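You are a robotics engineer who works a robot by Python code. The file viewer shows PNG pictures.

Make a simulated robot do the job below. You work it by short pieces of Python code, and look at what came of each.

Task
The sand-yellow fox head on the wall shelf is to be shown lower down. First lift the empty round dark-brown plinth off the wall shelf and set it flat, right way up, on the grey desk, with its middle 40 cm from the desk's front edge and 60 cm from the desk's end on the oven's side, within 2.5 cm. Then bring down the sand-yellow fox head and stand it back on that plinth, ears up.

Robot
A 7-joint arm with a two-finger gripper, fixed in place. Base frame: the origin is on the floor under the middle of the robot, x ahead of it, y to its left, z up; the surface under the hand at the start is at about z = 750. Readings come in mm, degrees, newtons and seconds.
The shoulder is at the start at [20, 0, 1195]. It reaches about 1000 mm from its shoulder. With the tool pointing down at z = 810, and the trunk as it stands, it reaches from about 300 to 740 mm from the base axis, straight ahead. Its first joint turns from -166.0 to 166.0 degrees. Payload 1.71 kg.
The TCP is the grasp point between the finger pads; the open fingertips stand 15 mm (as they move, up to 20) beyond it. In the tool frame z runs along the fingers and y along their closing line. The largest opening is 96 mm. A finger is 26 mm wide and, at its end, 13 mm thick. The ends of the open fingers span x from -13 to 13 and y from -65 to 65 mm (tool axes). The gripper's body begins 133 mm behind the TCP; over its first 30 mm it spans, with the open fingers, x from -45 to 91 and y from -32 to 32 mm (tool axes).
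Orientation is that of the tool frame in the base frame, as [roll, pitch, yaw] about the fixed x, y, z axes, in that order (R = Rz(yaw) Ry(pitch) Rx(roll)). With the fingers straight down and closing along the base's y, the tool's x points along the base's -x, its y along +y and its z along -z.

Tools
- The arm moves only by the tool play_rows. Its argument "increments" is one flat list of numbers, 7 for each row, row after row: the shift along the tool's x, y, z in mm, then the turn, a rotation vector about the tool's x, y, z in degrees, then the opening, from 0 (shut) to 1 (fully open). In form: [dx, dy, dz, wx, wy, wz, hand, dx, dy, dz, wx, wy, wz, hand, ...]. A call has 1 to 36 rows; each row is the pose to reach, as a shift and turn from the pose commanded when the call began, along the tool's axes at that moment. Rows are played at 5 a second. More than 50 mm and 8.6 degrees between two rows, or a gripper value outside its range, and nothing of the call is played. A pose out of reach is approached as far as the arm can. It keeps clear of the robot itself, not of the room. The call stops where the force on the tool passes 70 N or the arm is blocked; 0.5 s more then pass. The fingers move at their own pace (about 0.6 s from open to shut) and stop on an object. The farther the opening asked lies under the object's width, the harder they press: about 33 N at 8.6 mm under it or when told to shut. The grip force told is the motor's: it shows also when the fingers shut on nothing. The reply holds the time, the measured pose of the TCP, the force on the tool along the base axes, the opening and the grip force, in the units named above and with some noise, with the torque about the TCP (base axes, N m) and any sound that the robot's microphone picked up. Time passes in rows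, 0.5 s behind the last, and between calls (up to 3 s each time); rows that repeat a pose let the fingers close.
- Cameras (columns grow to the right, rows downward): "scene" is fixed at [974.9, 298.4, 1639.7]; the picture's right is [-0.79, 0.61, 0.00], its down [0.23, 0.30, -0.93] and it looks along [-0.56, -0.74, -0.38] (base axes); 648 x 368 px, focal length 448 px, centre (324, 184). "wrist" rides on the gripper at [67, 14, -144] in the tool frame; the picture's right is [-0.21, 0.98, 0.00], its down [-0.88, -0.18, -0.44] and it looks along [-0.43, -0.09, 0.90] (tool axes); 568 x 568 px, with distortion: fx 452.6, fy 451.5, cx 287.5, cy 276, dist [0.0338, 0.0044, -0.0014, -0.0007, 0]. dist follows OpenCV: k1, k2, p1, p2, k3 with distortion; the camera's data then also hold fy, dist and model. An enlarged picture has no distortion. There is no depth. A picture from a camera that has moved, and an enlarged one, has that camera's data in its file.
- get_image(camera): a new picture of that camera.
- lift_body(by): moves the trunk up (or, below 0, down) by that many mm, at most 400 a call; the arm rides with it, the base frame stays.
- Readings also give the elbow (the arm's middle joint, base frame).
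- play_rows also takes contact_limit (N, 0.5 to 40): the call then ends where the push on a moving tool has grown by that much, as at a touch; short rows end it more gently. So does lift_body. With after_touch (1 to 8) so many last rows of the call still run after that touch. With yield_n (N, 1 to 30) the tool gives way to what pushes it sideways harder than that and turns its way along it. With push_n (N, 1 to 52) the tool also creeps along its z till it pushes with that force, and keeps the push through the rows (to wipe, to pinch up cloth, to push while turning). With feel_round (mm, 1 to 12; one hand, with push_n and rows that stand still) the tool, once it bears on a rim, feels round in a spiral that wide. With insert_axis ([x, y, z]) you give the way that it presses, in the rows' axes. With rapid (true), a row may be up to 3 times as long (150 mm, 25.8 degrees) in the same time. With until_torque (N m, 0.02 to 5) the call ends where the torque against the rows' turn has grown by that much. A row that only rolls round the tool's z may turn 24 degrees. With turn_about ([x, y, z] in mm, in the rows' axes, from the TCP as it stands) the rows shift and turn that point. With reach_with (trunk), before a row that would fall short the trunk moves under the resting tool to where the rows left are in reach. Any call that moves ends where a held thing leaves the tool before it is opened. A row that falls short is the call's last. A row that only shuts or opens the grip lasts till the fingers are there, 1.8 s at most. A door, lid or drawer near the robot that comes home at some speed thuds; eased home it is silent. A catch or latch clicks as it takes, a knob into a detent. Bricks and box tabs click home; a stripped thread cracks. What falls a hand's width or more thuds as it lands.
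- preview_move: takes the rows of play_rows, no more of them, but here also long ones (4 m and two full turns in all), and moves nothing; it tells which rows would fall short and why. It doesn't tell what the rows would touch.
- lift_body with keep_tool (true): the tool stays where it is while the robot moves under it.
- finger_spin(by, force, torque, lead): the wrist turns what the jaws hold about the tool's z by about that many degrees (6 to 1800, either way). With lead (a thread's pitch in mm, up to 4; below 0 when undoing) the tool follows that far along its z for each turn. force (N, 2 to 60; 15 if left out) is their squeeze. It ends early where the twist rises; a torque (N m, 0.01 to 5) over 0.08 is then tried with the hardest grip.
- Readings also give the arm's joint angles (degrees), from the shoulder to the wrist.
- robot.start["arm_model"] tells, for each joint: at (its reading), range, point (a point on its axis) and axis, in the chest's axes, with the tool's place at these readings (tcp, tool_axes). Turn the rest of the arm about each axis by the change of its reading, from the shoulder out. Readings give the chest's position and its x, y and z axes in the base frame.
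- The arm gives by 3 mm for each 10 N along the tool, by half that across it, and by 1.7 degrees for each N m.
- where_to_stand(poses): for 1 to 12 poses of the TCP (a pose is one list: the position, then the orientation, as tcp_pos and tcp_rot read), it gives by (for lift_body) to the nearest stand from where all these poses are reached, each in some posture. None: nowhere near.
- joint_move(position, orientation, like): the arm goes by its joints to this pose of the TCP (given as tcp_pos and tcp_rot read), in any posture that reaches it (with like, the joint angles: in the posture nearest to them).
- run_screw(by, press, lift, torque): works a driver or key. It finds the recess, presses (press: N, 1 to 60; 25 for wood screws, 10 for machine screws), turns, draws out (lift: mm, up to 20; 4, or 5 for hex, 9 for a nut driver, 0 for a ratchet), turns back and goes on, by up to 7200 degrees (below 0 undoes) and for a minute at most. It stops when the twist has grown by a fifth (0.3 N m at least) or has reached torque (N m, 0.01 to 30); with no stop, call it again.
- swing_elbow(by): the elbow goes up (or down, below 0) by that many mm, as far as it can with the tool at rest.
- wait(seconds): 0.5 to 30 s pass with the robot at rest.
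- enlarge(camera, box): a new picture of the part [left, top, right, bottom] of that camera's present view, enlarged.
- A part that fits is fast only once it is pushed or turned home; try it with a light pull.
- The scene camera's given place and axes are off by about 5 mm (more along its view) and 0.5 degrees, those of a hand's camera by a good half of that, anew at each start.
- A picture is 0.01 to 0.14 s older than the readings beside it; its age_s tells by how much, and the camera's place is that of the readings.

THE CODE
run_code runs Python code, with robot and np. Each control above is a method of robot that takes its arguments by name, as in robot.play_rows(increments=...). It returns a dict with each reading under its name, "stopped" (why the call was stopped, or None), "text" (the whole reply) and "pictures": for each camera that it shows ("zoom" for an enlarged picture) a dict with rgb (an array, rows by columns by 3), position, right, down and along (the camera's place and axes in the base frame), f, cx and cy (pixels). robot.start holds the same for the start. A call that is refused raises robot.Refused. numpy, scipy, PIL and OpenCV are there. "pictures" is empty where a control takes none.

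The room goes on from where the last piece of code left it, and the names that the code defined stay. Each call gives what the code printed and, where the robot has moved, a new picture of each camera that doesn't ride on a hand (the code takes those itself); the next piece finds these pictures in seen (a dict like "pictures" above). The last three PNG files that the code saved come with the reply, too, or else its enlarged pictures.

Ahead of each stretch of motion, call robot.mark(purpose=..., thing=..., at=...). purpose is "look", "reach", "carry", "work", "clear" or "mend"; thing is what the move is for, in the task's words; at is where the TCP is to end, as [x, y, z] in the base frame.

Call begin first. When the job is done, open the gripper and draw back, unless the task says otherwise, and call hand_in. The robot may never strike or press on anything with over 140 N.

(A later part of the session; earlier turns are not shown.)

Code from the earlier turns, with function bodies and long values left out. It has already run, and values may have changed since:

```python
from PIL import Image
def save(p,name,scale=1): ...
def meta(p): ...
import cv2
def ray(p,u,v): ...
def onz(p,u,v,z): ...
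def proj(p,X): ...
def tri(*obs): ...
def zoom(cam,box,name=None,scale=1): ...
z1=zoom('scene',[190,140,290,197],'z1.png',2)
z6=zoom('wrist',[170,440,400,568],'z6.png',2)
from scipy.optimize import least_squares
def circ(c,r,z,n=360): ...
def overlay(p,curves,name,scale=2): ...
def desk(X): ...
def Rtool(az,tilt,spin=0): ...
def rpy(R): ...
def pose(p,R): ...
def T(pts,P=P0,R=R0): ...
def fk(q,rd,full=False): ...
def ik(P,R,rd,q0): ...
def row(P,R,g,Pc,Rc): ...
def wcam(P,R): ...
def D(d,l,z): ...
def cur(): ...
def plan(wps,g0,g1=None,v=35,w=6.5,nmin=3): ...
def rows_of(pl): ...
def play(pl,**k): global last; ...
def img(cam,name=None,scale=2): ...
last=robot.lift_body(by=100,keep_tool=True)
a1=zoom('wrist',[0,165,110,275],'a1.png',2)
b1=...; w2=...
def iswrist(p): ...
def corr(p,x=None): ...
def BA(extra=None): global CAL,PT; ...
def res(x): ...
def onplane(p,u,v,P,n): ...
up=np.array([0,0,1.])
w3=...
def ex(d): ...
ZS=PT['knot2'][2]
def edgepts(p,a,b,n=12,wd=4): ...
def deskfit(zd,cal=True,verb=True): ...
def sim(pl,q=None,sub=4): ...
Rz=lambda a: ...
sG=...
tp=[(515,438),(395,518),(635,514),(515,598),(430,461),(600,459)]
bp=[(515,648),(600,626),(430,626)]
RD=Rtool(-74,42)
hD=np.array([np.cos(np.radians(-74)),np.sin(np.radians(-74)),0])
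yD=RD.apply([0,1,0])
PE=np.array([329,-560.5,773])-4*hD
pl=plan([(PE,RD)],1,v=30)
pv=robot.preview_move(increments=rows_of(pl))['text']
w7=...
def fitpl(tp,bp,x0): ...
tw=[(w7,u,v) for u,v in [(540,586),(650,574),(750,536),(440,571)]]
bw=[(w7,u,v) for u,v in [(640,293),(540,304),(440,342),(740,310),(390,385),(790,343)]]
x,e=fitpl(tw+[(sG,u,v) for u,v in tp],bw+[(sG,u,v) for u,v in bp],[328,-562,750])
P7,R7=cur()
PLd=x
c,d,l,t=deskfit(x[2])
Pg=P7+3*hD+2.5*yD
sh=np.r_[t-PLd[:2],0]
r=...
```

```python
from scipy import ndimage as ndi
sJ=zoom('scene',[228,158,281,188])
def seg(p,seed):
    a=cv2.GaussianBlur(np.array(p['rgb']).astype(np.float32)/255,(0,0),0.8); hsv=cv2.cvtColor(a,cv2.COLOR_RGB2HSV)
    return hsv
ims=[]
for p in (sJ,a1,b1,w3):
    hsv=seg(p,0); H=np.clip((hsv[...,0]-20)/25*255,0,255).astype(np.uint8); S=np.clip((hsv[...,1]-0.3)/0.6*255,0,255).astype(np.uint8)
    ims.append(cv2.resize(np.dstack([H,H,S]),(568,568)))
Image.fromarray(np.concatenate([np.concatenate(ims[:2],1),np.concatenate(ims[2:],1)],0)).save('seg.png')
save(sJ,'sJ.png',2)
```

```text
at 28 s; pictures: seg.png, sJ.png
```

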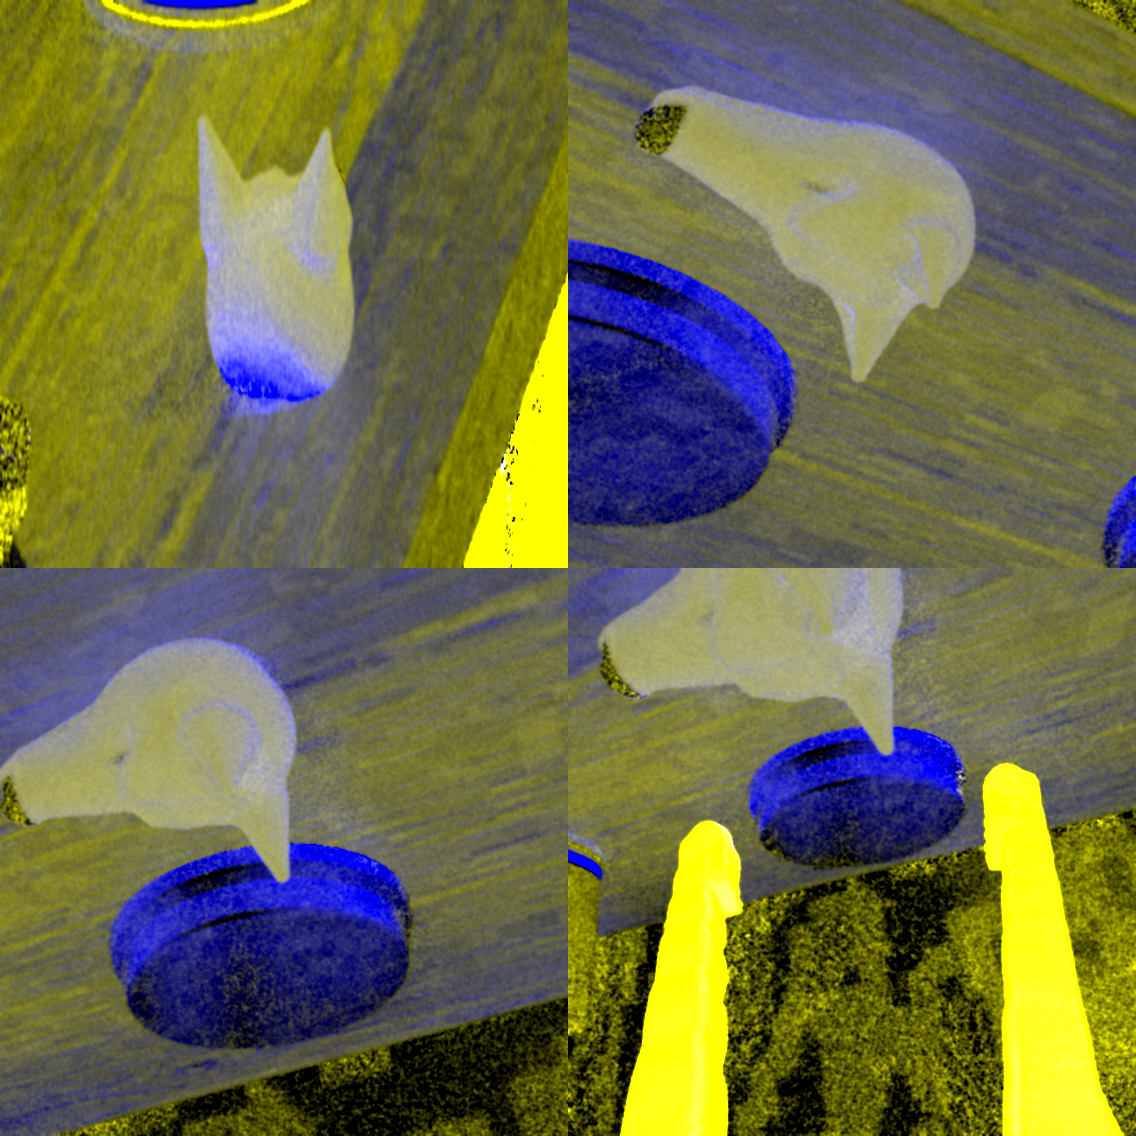

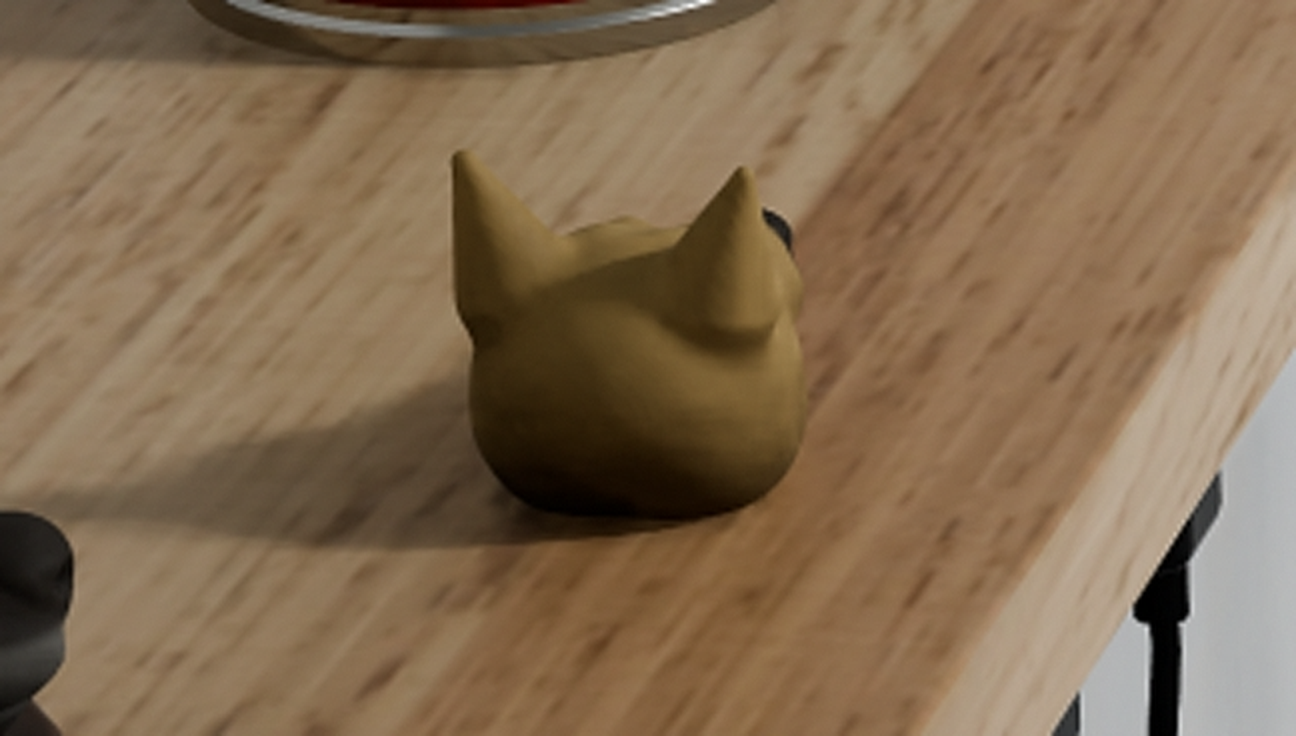

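```python
polys=[(sJ,[(460,149),(452,160),(453,250),(457,310),(471,338),(469,400),(478,455),(505,490),(545,513),(620,520),(700,518),(750,503),(785,472),(805,420),(805,360),(798,320),(803,285),(793,230),(780,213),(762,208),(750,170),(738,168),(688,228),(660,227),(628,215),(590,224),(560,235),(520,200),(470,153)]),
(a1,[(130,265),(145,228),(185,184),(240,171),(330,190),(440,222),(520,238),(590,243),(680,268),(750,315),(800,380),(816,460),(805,530),(760,582),(740,614),(705,612),(690,618),(640,690),(595,758),(572,760),(552,690),(530,600),(500,572),(450,548),(412,490),(395,455),(300,385),(195,316),(150,305)]),
(b1,[(-8,450),(0,405),(40,365),(120,315),(190,268),(230,212),(300,160),(380,139),(450,146),(520,185),(570,250),(593,330),(588,385),(574,425),(579,480),(578,620),(562,627),(520,575),(478,514),(380,522),(310,515),(265,490),(180,495),(85,507),(55,520),(15,508),(-5,480)]),
(w3,[(62,200),(63,140),(90,100),(160,62),(225,0),(300,-400),(700,-400),(664,0),(669,80),(660,130),(647,165),(651,260),(650,365),(628,371),(590,315),(548,258),(440,267),(370,256),(335,232),(260,237),(165,250),(135,264),(85,243)])]
eW,eF=PT['earW'],PT['earF']; mid=(eW+eF)/2
nose,_=tri((corr(a1),150/2,258/2),(corr(b1),8/2,470/2),(corr(w3),68/2,195/2),(corr(sJ),765/2,235/2)); print('nose',nose,_, np.degrees(np.arctan2(*(nose-mid)[1::-1])), np.degrees(np.arctan2(*(eW-eF)[1::-1])))
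en=np.r_[(nose-mid)[:2],0];en/=np.linalg.norm(en); ew=np.cross(up,en); OF=np.r_[mid[:2],ZS]; print(OF,en,ew)
ss,ww,hh=np.meshgrid(np.arange(-18,62,.5),np.arange(-24,24.1,.5),np.arange(0,42,.5),indexing='ij')
V=OF+ss.reshape(-1,1)*en+ww.reshape(-1,1)*ew+hh.reshape(-1,1)*up
keep=np.ones(len(V),bool)
for p,poly in polys:
    m=np.zeros((2400,2400),np.uint8);cv2.fillPoly(m,[np.array(poly,np.int32)+500],1)
    idx=np.where(keep)[0];q=np.clip((proj(corr(p),V[idx])*2+500).astype(int),0,2399);keep[idx]=m[q[:,1],q[:,0]]>0
K=keep.reshape(ss.shape);Ks=K&K[:,::-1]
wid=np.where(Ks,ww,0).max(1)
print('halfwidth; rows h, cols s=-12..52 step 4')
for k in range(76,-1,-4): print(k/2,wid[12:144:8,k])
FX=V[Ks.ravel()]; print('com',ss[Ks].mean(),hh[Ks].mean(),Ks.sum()/8000)
Image.fromarray((np.concatenate([K.sum(2).T/70,Ks.sum(2).T/70,wid.T[::-1]/20],0).clip(0,1)*255).astype(np.uint8)).resize((640,1112),0).save('hull.png')
```

```text
nose [ 419.39 -687.16 1246.16] [2.2, 0.3, 2.0, 0.4] -138.04704088951695 -45.528282664835146
[ 456.76 -653.56 1233.27] [-0.74 -0.67  0.  ] [ 0.67 -0.74  0.  ]
halfwidth; rows h, cols s=-12..52 step 4
38.0 [ 0.  0.  0. 15.  0.  0.  0.  0.  0.  0.  0.  0.  0.  0.  0.  0.  0.]
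36.0 [ 0.  0.  0. 16.  0.  0.  0.  0.  0.  0.  0.  0.  0.  0.  0.  0.  0.]
34.0 [ 0.   0.   0.  16.5  0.   0.   0.   0.   0.   0.   0.   0.   0.   0.
  0.   0.   0. ]
32.0 [ 0.   0.   0.  16.5  0.   0.   0.   0.   0.   0.   0.   0.   0.   0.
  0.   0.   0. ]
30.0 [ 0.   0.   0.  16.5  9.   0.   0.   0.   0.   0.   0.   0.   0.   0.
  0.   0.   0. ]
28.0 [ 0.   0.  13.  16.5 14.   5.   0.   0.   0.   0.   0.   0.   0.   0.
  0.   0.   0. ]
26.0 [ 0.   0.  14.  16.5 17.   9.5  8.   5.   0.   0.   0.   0.   0.   0.
  0.   0.   0. ]
24.0 [ 0.   0.  15.  16.5 18.  12.  11.   9.5  6.5  0.   0.   0.   0.   0.
  0.   0.   0. ]
22.0 [ 0.   0.  15.  16.5 18.  14.5 13.5 12.   9.   3.   0.   0.   0.   0.
  0.   0.   0. ]
20.0 [ 0.   5.5 14.  16.5 18.  16.5 15.5 14.5 11.   7.   4.   2.   1.5  1.
  0.   0.   0. ]
18.0 [ 0.   7.5 14.  15.5 17.5 17.5 16.  15.  12.5  8.5  6.5  5.   4.   3.
  1.5  0.   0. ]
16.0 [ 0.   8.5 14.  15.5 16.5 17.5 16.  14.5 13.5 10.5  8.5  7.5  6.   5.
  4.5  2.5  0. ]
14.0 [ 0.   8.5 14.5 15.5 17.  17.5 16.5 14.5 13.  12.  11.   9.5  8.   6.5
  5.   3.5  0. ]
12.0 [ 0.   8.  14.  16.  17.  17.5 16.5 15.  13.5 12.  10.5  9.5  8.5  7.
  5.5  4.   0. ]
10.0 [ 0.   8.  13.5 16.  17.5 17.5 16.  15.  13.5 12.  10.5  9.   8.   7.
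  5.5  4.   0. ]
8.0 [ 0.   7.  12.5 15.5 17.  17.5 16.  15.  13.5 12.   9.5  8.5  7.5  6.5
  5.5  4.   0. ]
6.0 [ 0.   4.  11.5 15.  17.  16.5 16.  14.5 13.5 11.5  9.   7.5  6.5  6.
  4.5  2.5  0. ]
4.0 [ 0.   0.  10.  13.  16.  15.5 15.  14.5 13.  10.   8.   6.5  5.   4.
  3.   0.   0. ]
2.0 [ 0.   0.   7.5 11.5 14.  14.5 14.  13.  11.5  8.5  6.   4.5  3.5  2.
  1.   0.   0. ]
0.0 [ 0.   0.   0.   9.5 12.  12.5 12.5 11.5  9.   6.5  4.   3.   1.5  0.5
  0.   0.   0. ]
com 12.640097355653376 13.262627317417987 31.123
at 28 s; pictures: hull.png
```

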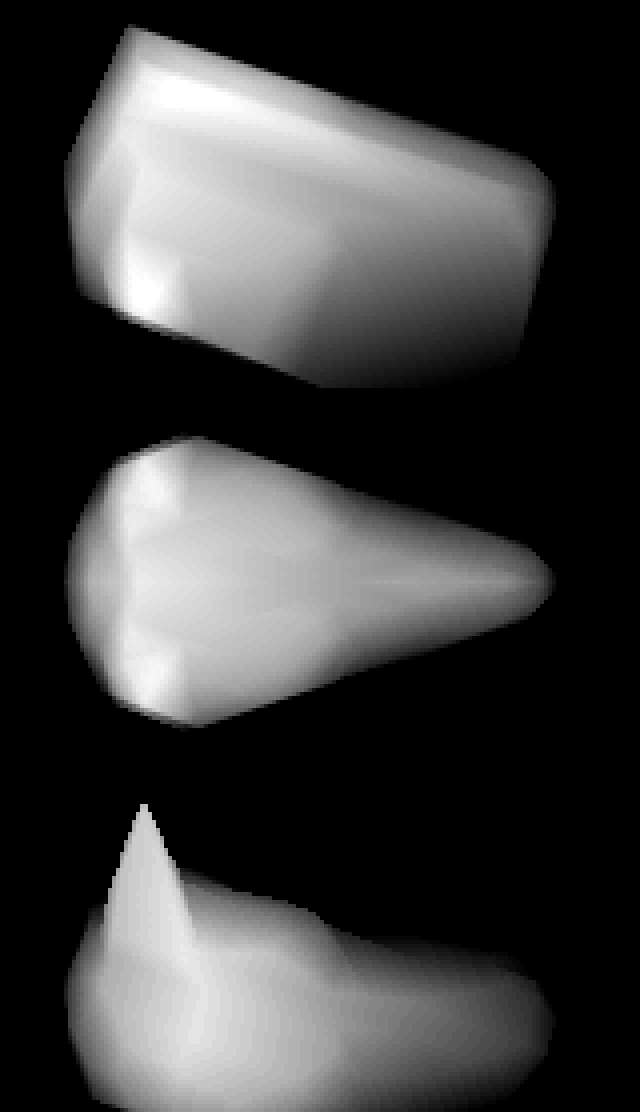

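```python
AZ=-120;RF=Rtool(AZ,52); hF=np.array([np.cos(np.radians(AZ)),np.sin(np.radians(AZ)),0]); yF=RF.apply([0,1,0]); zF=RF.apply([0,0,1])
loc=(FX-OF); a=loc@hF;b=loc@yF
m=(a<16)&(loc[:,2]<19); print('cheek extents',b[m].min(),b[m].max(),a[m][b[m].argmin()],a[m][b[m].argmax()],'all',b.min(),b.max())
PF=OF+2*hF+(b[m].min()+b[m].max())/2*yF+21.5*up; print(PF)
print('wolf nose',tri((corr(z1),520/2,530/2),(corr(z6),370/2,1025/2),(corr(w2),1095/2,220/2)))
P9,R9=cur()
Ppre=PF-60*zF+15*up
wps=[(P9+50*up-5*hD,R9),([338,-553,1080],RF),([352,-552,1230],RF),([385,-572,1302],RF),(Ppre,RF)]
pl=plan(wps,1,0.66,v=34)
pl2=plan(wps+[(PF,RF)],1,0.66,v=34)
print(len(pl),robot.preview_move(increments=rows_of(pl2))['text']); print(sim(pl2).round(0))
for P,R,g in pl[-9:]: print(desk(P).round(),P[2].round())
```

```text
cheek extents -19.437927706402593 16.040857386953267 1.5546596028284552 10.485270348990941 all -19.437927706402593 16.195756249474076
[ 454.29 -654.45 1254.77]
wolf nose (array([ 552.3 , -589.02, 1270.05]), [0.5, 0.5, 0.4])
22 every row is in reach
[[  58.   84.    2.   91.   20.  -38.   -5.  235. -343. 1302.]
 [  58.   80.    2.   95.   20.  -38.   -5.  235. -342. 1324.]
 [  57.   76.    1.   98.   24.  -38.   -6.  242. -334. 1354.]
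 [  53.   72.   -0.  101.   34.  -38.   -6.  259. -316. 1381.]
 [  49.   69.   -2.  102.   45.  -37.   -8.  274. -295. 1406.]
 [  45.   65.   -4.  102.   56.  -36.  -12.  287. -274. 1429.]
 [  42.   62.   -6.  102.   69.  -35.  -19.  296. -254. 1449.]
 [  40.   59.   -7.  101.   82.  -37.  -27.  297. -241. 1467.]
 [  40.   57.   -5.   98.   93.  -42.  -34.  294. -233. 1483.]
 [  40.   55.   -4.   95.  102.  -47.  -40.  289. -228. 1495.]
 [  40.   53.   -3.   93.  107.  -51.  -44.  282. -223. 1510.]
 [  41.   49.   -2.   94.  109.  -53.  -48.  271. -216. 1530.]
 [  41.   46.   -1.   93.  111.  -55.  -52.  259. -208. 1547.]
 [  41.   43.   -0.   92.  113.  -57.  -56.  249. -201. 1563.]
 [  42.   41.    1.   90.  115.  -59.  -60.  240. -194. 1575.]
 [  42.   39.    2.   87.  117.  -62.  -65.  233. -189. 1583.]
 [  42.   39.    3.   80.  119.  -65.  -71.  233. -190. 1583.]
 [  42.   42.    3.   74.  121.  -68.  -74.  243. -197. 1570.]
 [  41.   47.    4.   62.  122.  -73.  -78.  266. -209. 1540.]
 [  40.   55.    5.   46.  123.  -78.  -85.  294. -223. 1494.]
 [  40.   61.    5.   34.  123.  -81.  -90.  309. -234. 1456.]
 [  41.   64.    5.   31.  123.  -80.  -91.  310. -245. 1438.]
 [  42.   64.    5.   34.  123.  -77.  -89.  304. -253. 1435.]
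 [  43.   64.    5.   37.  123.  -75.  -88.  300. -257. 1437.]]
[402. 572.] 1189.0
[404. 569.] 1220.0
[411. 566.] 1253.0
[427. 563.] 1288.0
[446. 558.] 1302.0
[470. 549.] 1305.0
[501. 537.] 1306.0
[525. 527.] 1307.0
[538. 522.] 1307.0
at 28 s; pictures: scene
```

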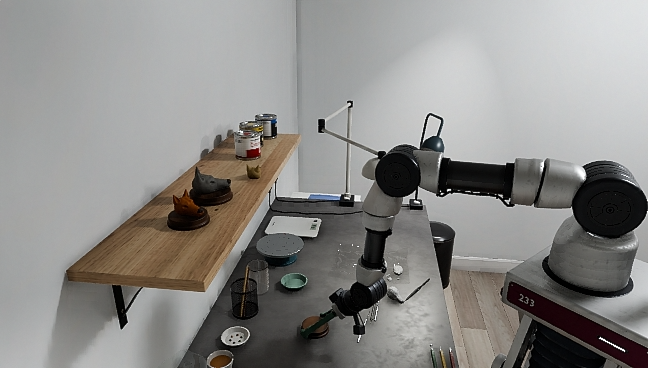

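```python
robot.mark(purpose='clear',thing='empty round dark-brown plinth',at=[float(a) for a in P9+35*up-4*hD])
play([(P9,R9,1),(P9+10*up,R9,1),(P9+35*up-4*hD,R9,1)])
w10=img('wrist')
Ppre=PF-50*zF+12*up-5*yF
pl=plan([([338,-553,1080],RF),([352,-552,1230],RF),([385,-574,1298],RF),(Ppre,RF)],1,0.66,v=34)
pv=robot.preview_move(increments=rows_of(pl))['text']; print(pv,len(pl))
if 'every row' in pv:
    robot.mark(purpose='reach',thing='sand-yellow fox head',at=[float(a) for a in PF])
    play(pl)
    w11=img('wrist','w11.png'); rd11=dict(last)
    sK=zoom('scene',[170,100,330,220],'sK.png',2)
    sL=zoom('scene',[285,310,345,346],'sL.png',2)
```

```text
t: 29.4
tcp_pos: [326.7, -559.2, 803.4]
tcp_rot: [-180.0, 42.2, 106.0]
ft_force: [0.0, -0.3, 0.4]
wrist_torque: [0.02, 0.0, 0.01]
finger_gap: 96.0
grip_force: 0.0
joint angles: [60.6, 79.3, 2.6, 97.2, 16.7, -39.6, -3.8]
elbow: [220.2, -349.4, 1333.3]
joints allow a turn about the tool's z of: [260.0, -290.0]
trunk travel left (down, up): [-375.0, 10.0]
chest position: [21.3, 0.2, 1294.9]
chest axes: [[0.9999, 0.0, -0.0166], [0.0, 1.0, 0.0001], [0.0166, -0.0001, 0.9999]]
every row is in reach 20
t: 33.9
tcp_pos: [467.2, -616.6, 1298.8]
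tcp_rot: [-179.6, 51.7, 59.9]
ft_force: [1.2, 0.2, 0.9]
wrist_torque: [-0.02, -0.04, -0.02]
finger_gap: 64.8
grip_force: 0.0
joint angles: [42.1, 54.6, 5.2, 47.2, 123.2, -76.3, -85.2]
elbow: [285.1, -231.8, 1497.8]
joints allow a turn about the tool's z of: [270.0, -80.0]
trunk travel left (down, up): [-375.0, 10.0]
chest position: [21.2, 0.3, 1294.8]
chest axes: [[0.9999, 0.0, -0.0165], [0.0, 1.0, -0.0001], [0.0165, 0.0001, 0.9999]]
at 34 s; pictures: scene, w11.png, sK.png, sL.png
```

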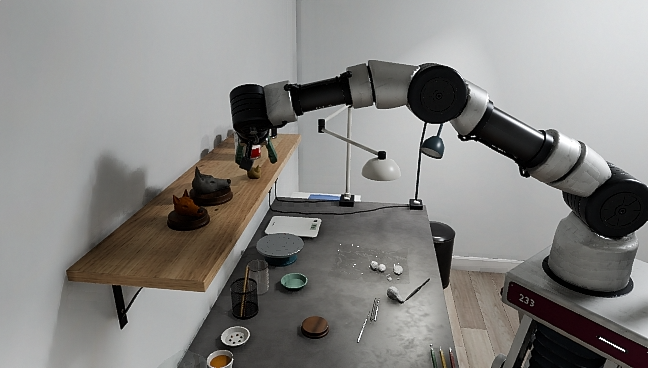

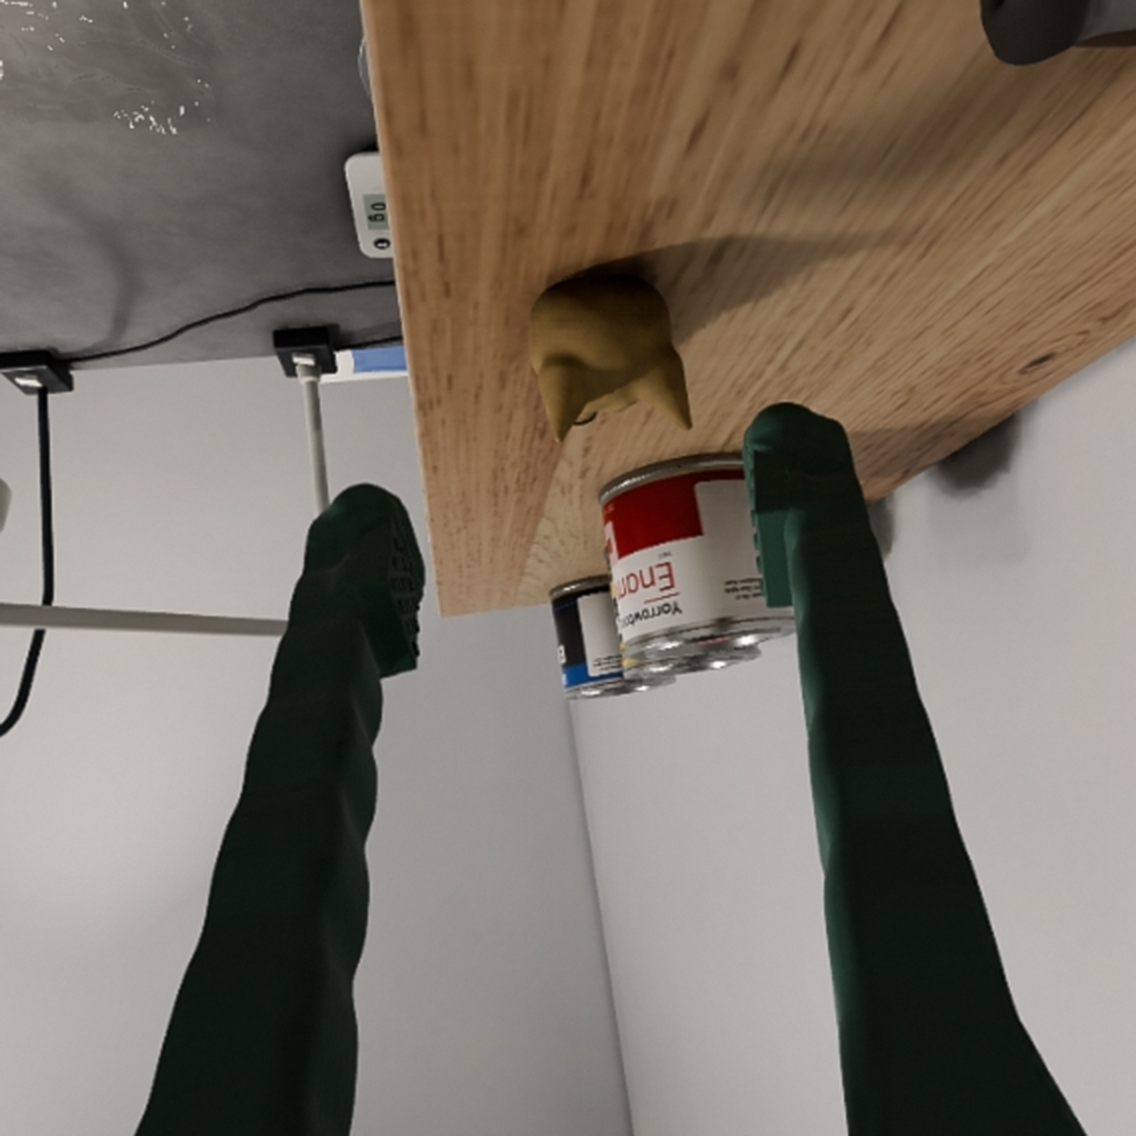

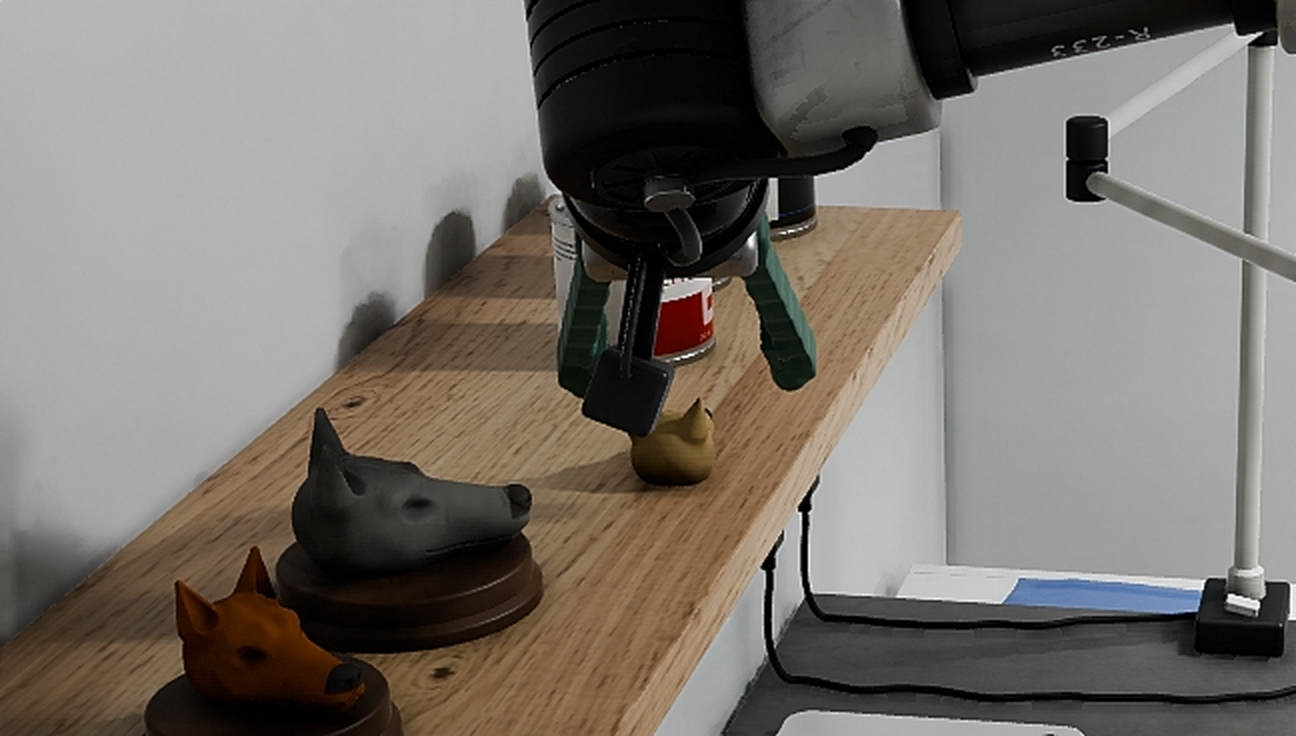

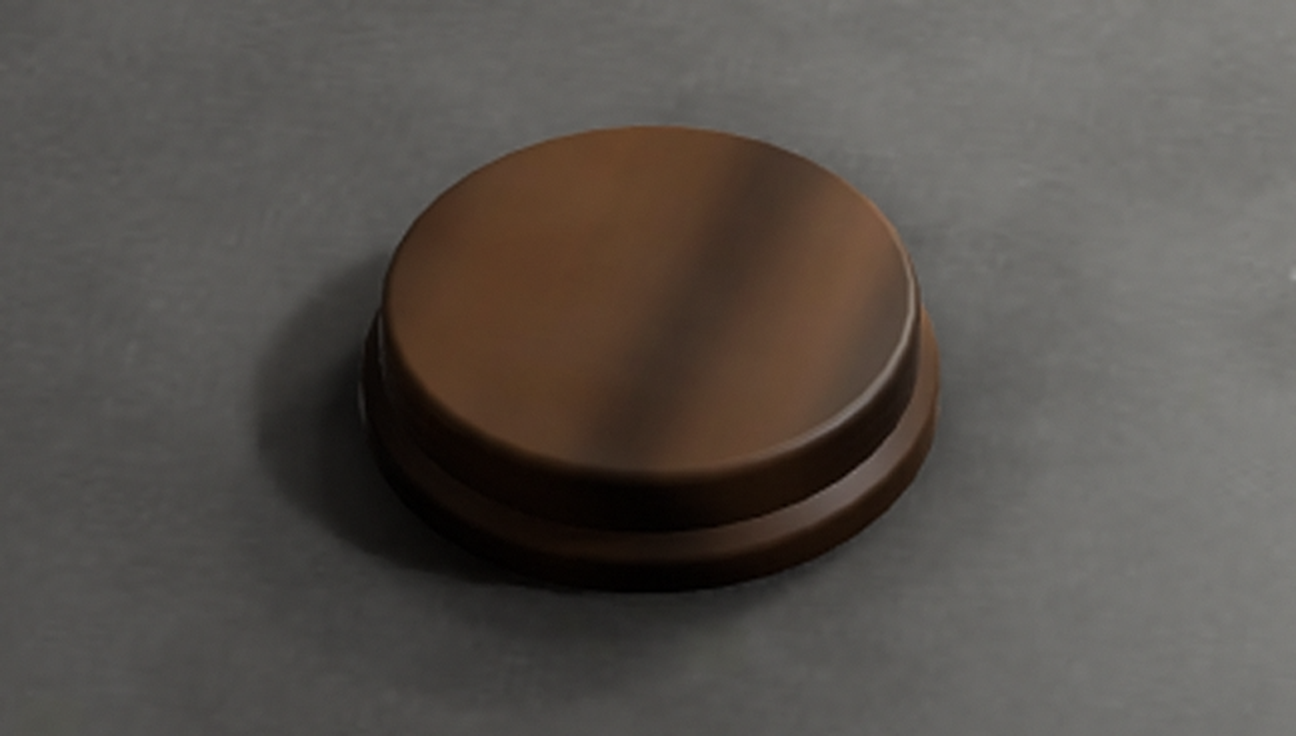

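```python
print(proj(corr(w11),[eW,eF])*2)
print(onz(corr(w11),689/2,426/2,eW[2])-eW,onz(corr(w11),559/2,437/2,eF[2])-eF)
e=np.mean([ (onplane(corr(w11),689/2,426/2,eW,hF)-eW), (onplane(corr(w11),559/2,437/2,eF,hF)-eF)],0); print('err',e,e@yF)
PFg=PF+np.clip(e@yF,-3,3)*yF; PFg[2]=1252.0
# rows are relative to the commanded pose
cmd=(Ppre,RF)
def playc(pl,**k):
    global last,cmd
    rows=sum([row(P,R,float(g),*cmd) for P,R,g in pl],[])
    pv=robot.preview_move(increments=rows)['text']
    assert 'every row' in pv,pv
    r=robot.play_rows(increments=rows,**k); last=r; print(r['text'])
    cmd=(np.array(pl[-1][0]),pl[-1][1]) if r['stopped'] is None else cur()
    return r
if np.linalg.norm(e)<6:
    robot.mark(purpose='reach',thing='sand-yellow fox head',at=[float(a) for a in PFg])
    playc(plan([(PFg-18*zF+6*up,RF),(PFg,RF)],0.66,0.58,v=12)); print(PFg)
    w12=img('wrist','w12.png'); rd12=dict(last)
    sM=zoom('scene',[205,145,300,199],'sM.png',2)
```

```text
[[687.05 431.9 ]
 [559.89 444.17]]
[2.29 2.99 0.  ] [2.78 3.79 0.  ]
err [ 0.32 -0.18 -1.48] 0.36903078368615017
t: 36.4
tcp_pos: [454.7, -655.6, 1253.0]
tcp_rot: [-179.6, 51.6, 60.0]
ft_force: [0.7, 0.6, 0.8]
wrist_torque: [-0.02, 0.04, 0.03]
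finger_gap: 54.6
grip_force: 0.0
joint angles: [45.0, 59.8, 5.4, 44.3, 122.1, -72.6, -85.2]
elbow: [282.0, -258.5, 1462.8]
joints allow a turn about the tool's z of: [270.0, -80.0]
trunk travel left (down, up): [-375.0, 10.0]
chest position: [21.5, 0.3, 1294.8]
chest axes: [[0.9999, 0.0, -0.0168], [0.0, 1.0, 0.0], [0.0168, 0.0, 0.9999]]
[ 454.61 -654.63 1252.  ]
at 36 s; pictures: scene, w12.png, sM.png
```

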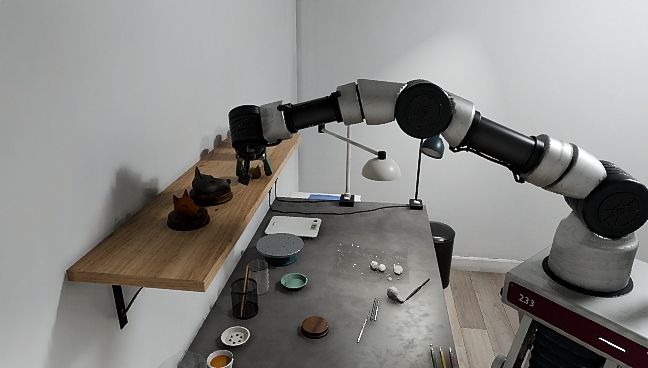

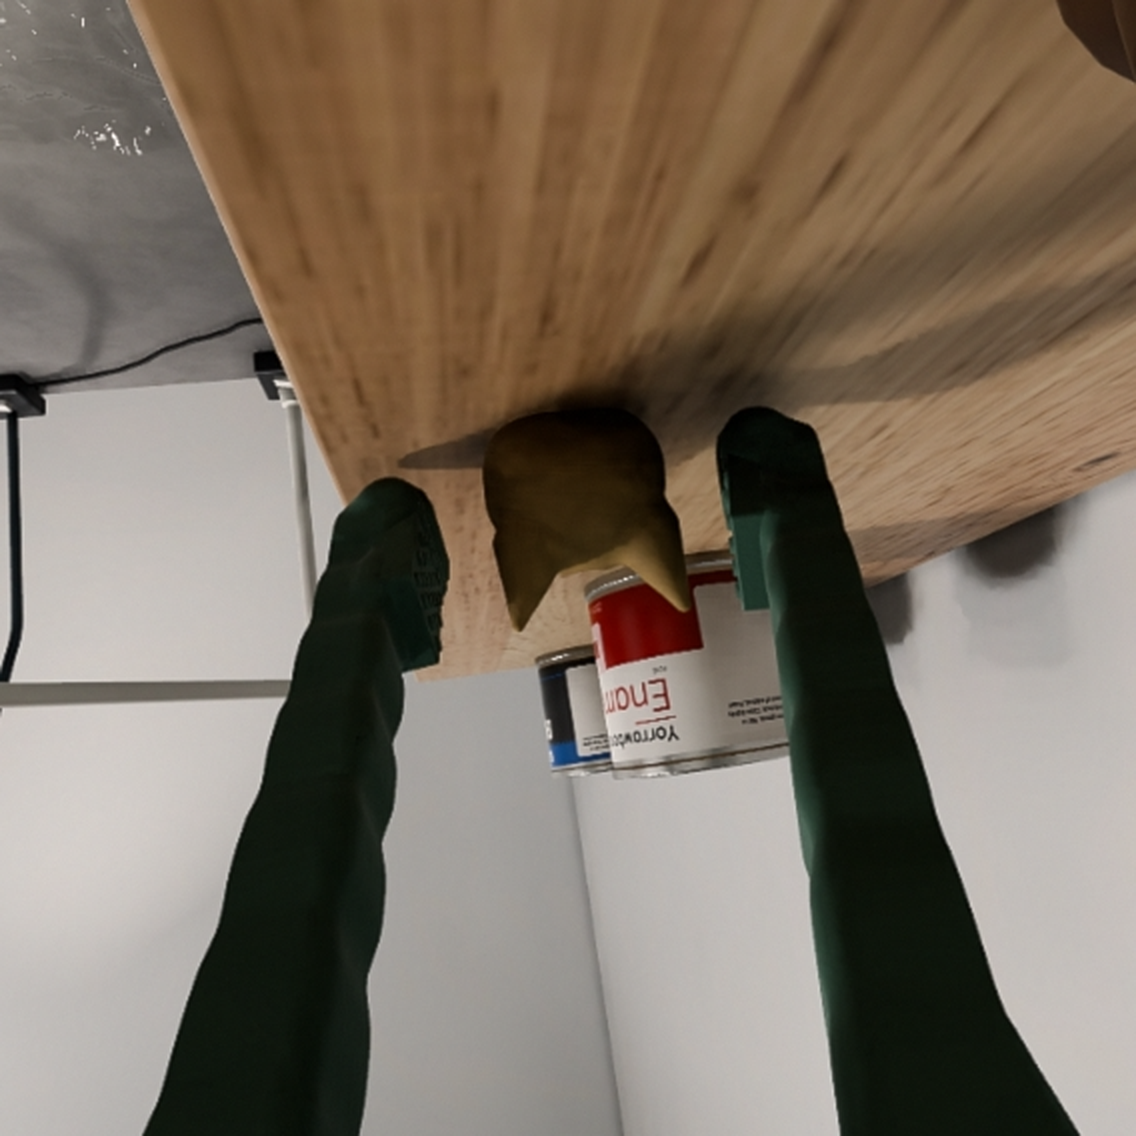

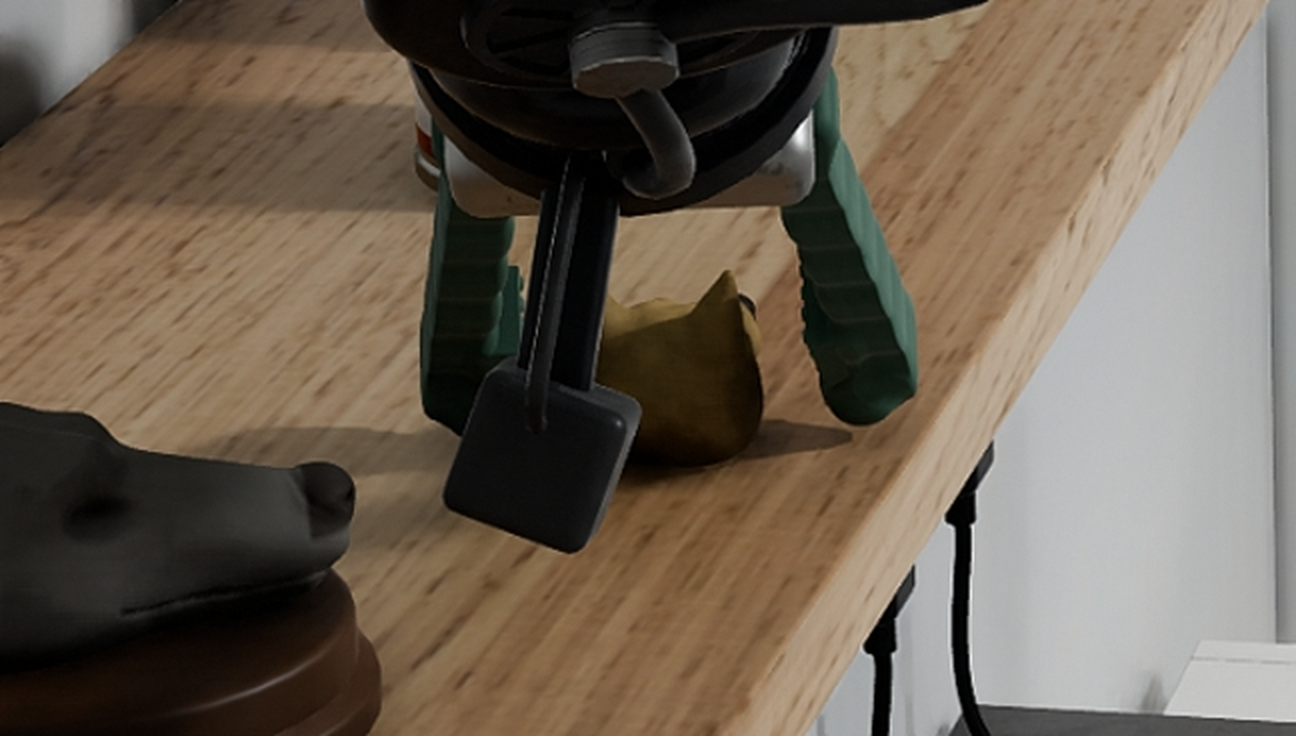

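```python
Pq=PFg-2*up
robot.mark(purpose='reach',thing='sand-yellow fox head',at=[float(a) for a in Pq])
playc([(Pq,RF,g) for g in (0.48,0.40,0.35,0.28,0.28)])
w13=img('wrist'); rd13=dict(last)
d13=zoom('wrist',[190,160,390,360],'d13.png',2)
sN=zoom('scene',[225,155,285,189],'sN.png',2)
```

```text
t: 37.9
tcp_pos: [455.1, -655.8, 1250.3]
tcp_rot: [-179.5, 51.9, 60.1]
ft_force: [-0.4, -0.4, 0.9]
mean force: [0.22, 0.1, 0.28]
wrist_torque: [-0.04, 0.04, 0.0]
finger_gap: 33.8
grip_force: 21.0
joint angles: [45.0, 60.1, 5.3, 44.0, 121.9, -72.6, -85.1]
elbow: [282.0, -259.2, 1460.3]
joints allow a turn about the tool's z of: [270.0, -80.0]
trunk travel left (down, up): [-375.0, 10.0]
chest position: [21.3, 0.2, 1294.8]
chest axes: [[0.9999, 0.0, -0.0166], [0.0, 1.0, 0.0], [0.0166, 0.0, 0.9999]]
at 38 s; pictures: scene, d13.png, sN.png
```

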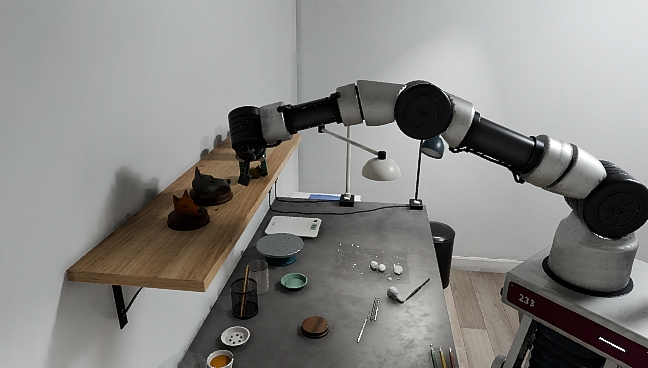

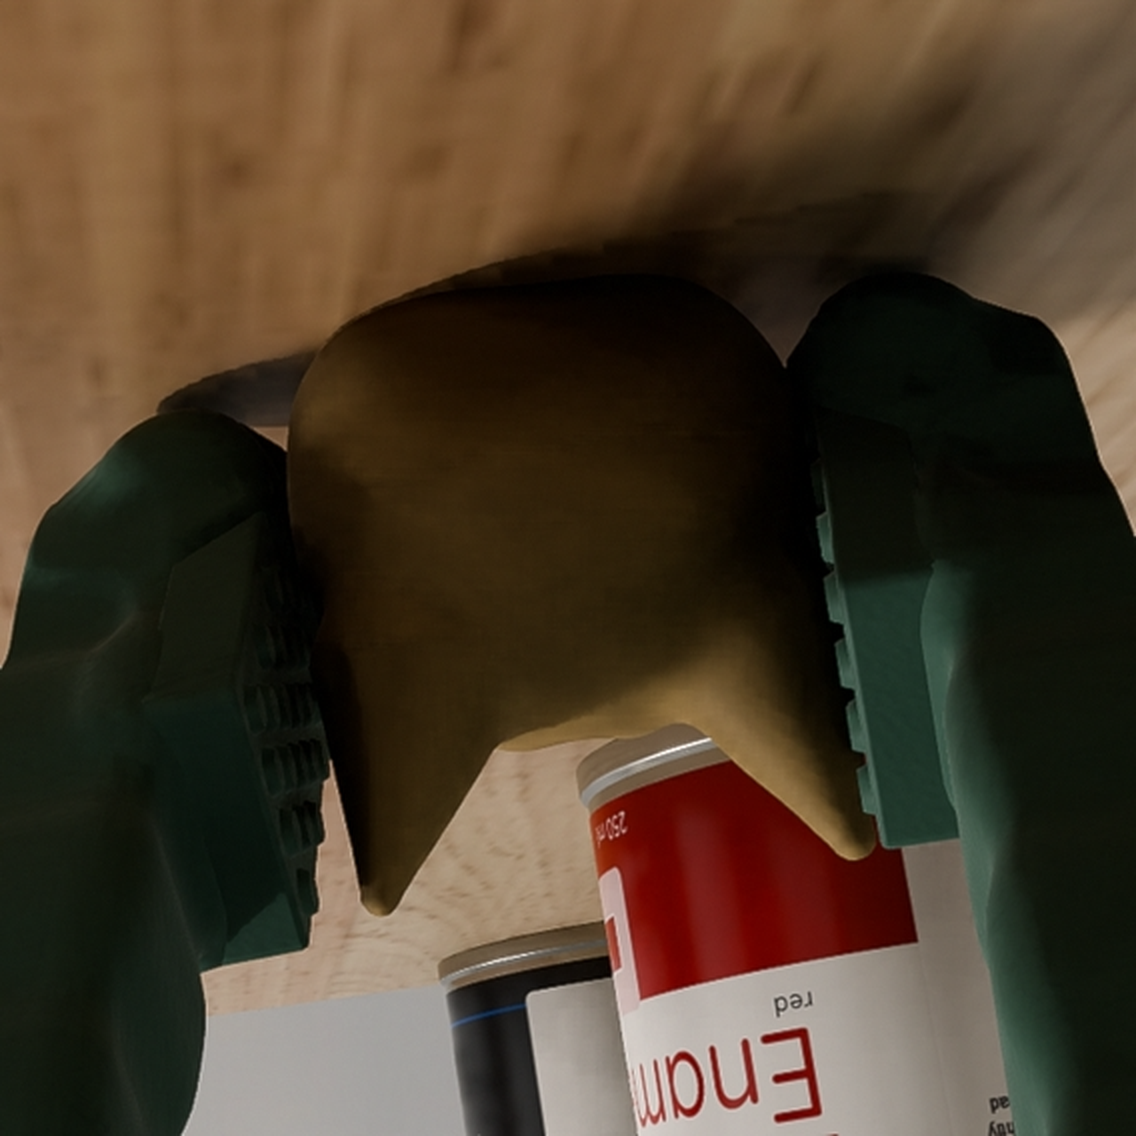

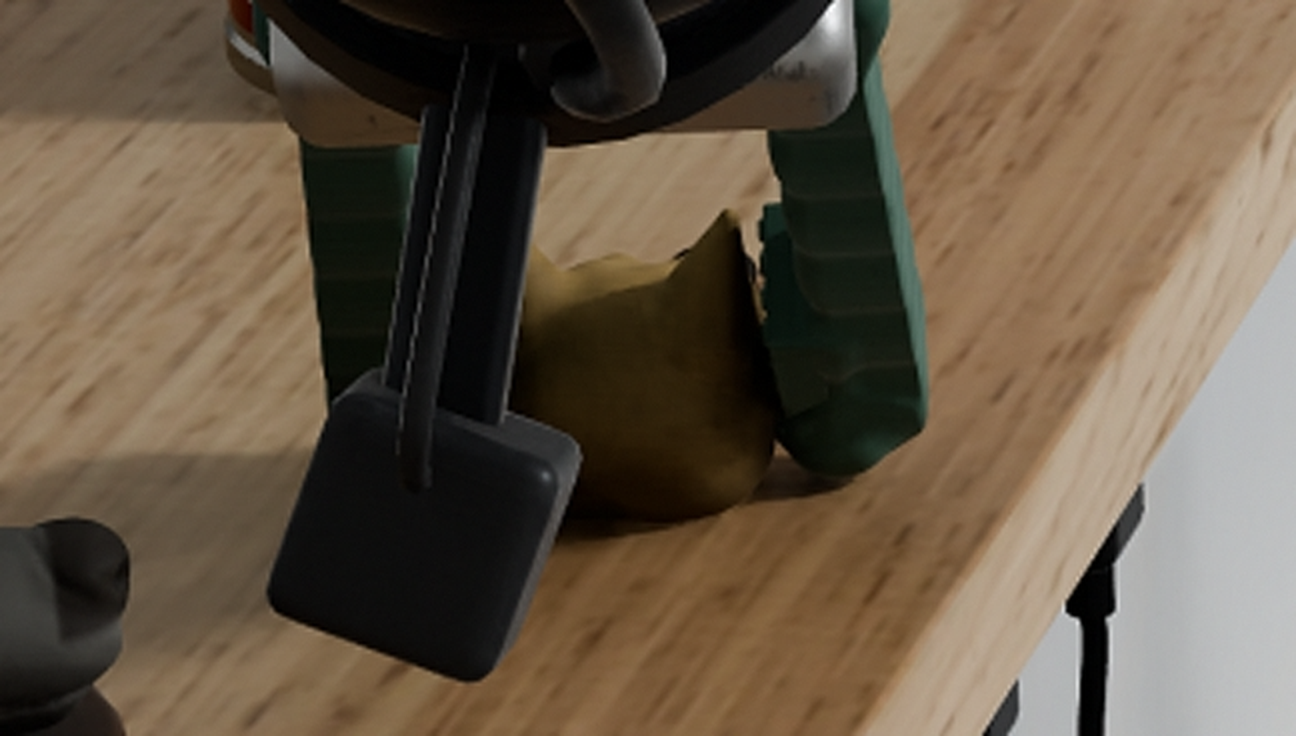

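```python
eD3=np.r_[d,0]
robot.mark(purpose='carry',thing='sand-yellow fox head',at=[335,-552,789])
playc(plan([(Pq+12*up-2*eD3,RF),(Pq+28*up-16*eD3,RF)],0.28,v=10))
d14=zoom('wrist',[190,160,390,360],'d14.png',2); rd14=dict(last)
sO=zoom('scene',[230,145,290,179],'sO.png',2)
tpL=[(652,126),(384,300),(918,295),(652,474),(470,172),(830,168)]
bpL=[(650,592),(800,562),(500,563)]
def r_(x): return [np.linalg.norm(onz(corr(sL),u/2,v/2,751+17)[:2]-x[:2])-x[2] for u,v in tpL]+[np.linalg.norm(onz(corr(sL),u/2,v/2,751)[:2]-x[:2])-x[3] for u,v in bpL]
f=least_squares(r_,[326,-566,38,42]); print(f.x,f.fun,(f.x[:2]-c)@d,(f.x[:2]-c)@l); PLF=f.x[:2]
```

```text
t: 39.3
tcp_pos: [443.8, -644.8, 1278.4]
tcp_rot: [-179.7, 51.8, 59.9]
ft_force: [0.0, -0.8, -0.7]
wrist_torque: [0.0, -0.02, 0.03]
finger_gap: 33.8
grip_force: 20.6
joint angles: [45.4, 55.2, 5.7, 49.7, 121.7, -72.4, -84.4]
elbow: [268.4, -245.2, 1495.6]
joints allow a turn about the tool's z of: [270.0, -80.0]
trunk travel left (down, up): [-375.0, 10.0]
chest position: [21.1, 0.2, 1294.8]
chest axes: [[0.9999, 0.0, -0.0164], [0.0, 1.0, 0.0], [0.0164, 0.0, 0.9999]]
[ 325.56 -567.57   38.34   42.18] [-0.43  0.25  0.22 -0.29  0.1   0.14  0.19 -0.09 -0.11] 400.88387651296074 602.4421233641938
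at 39 s; pictures: scene, d14.png, sO.png
```

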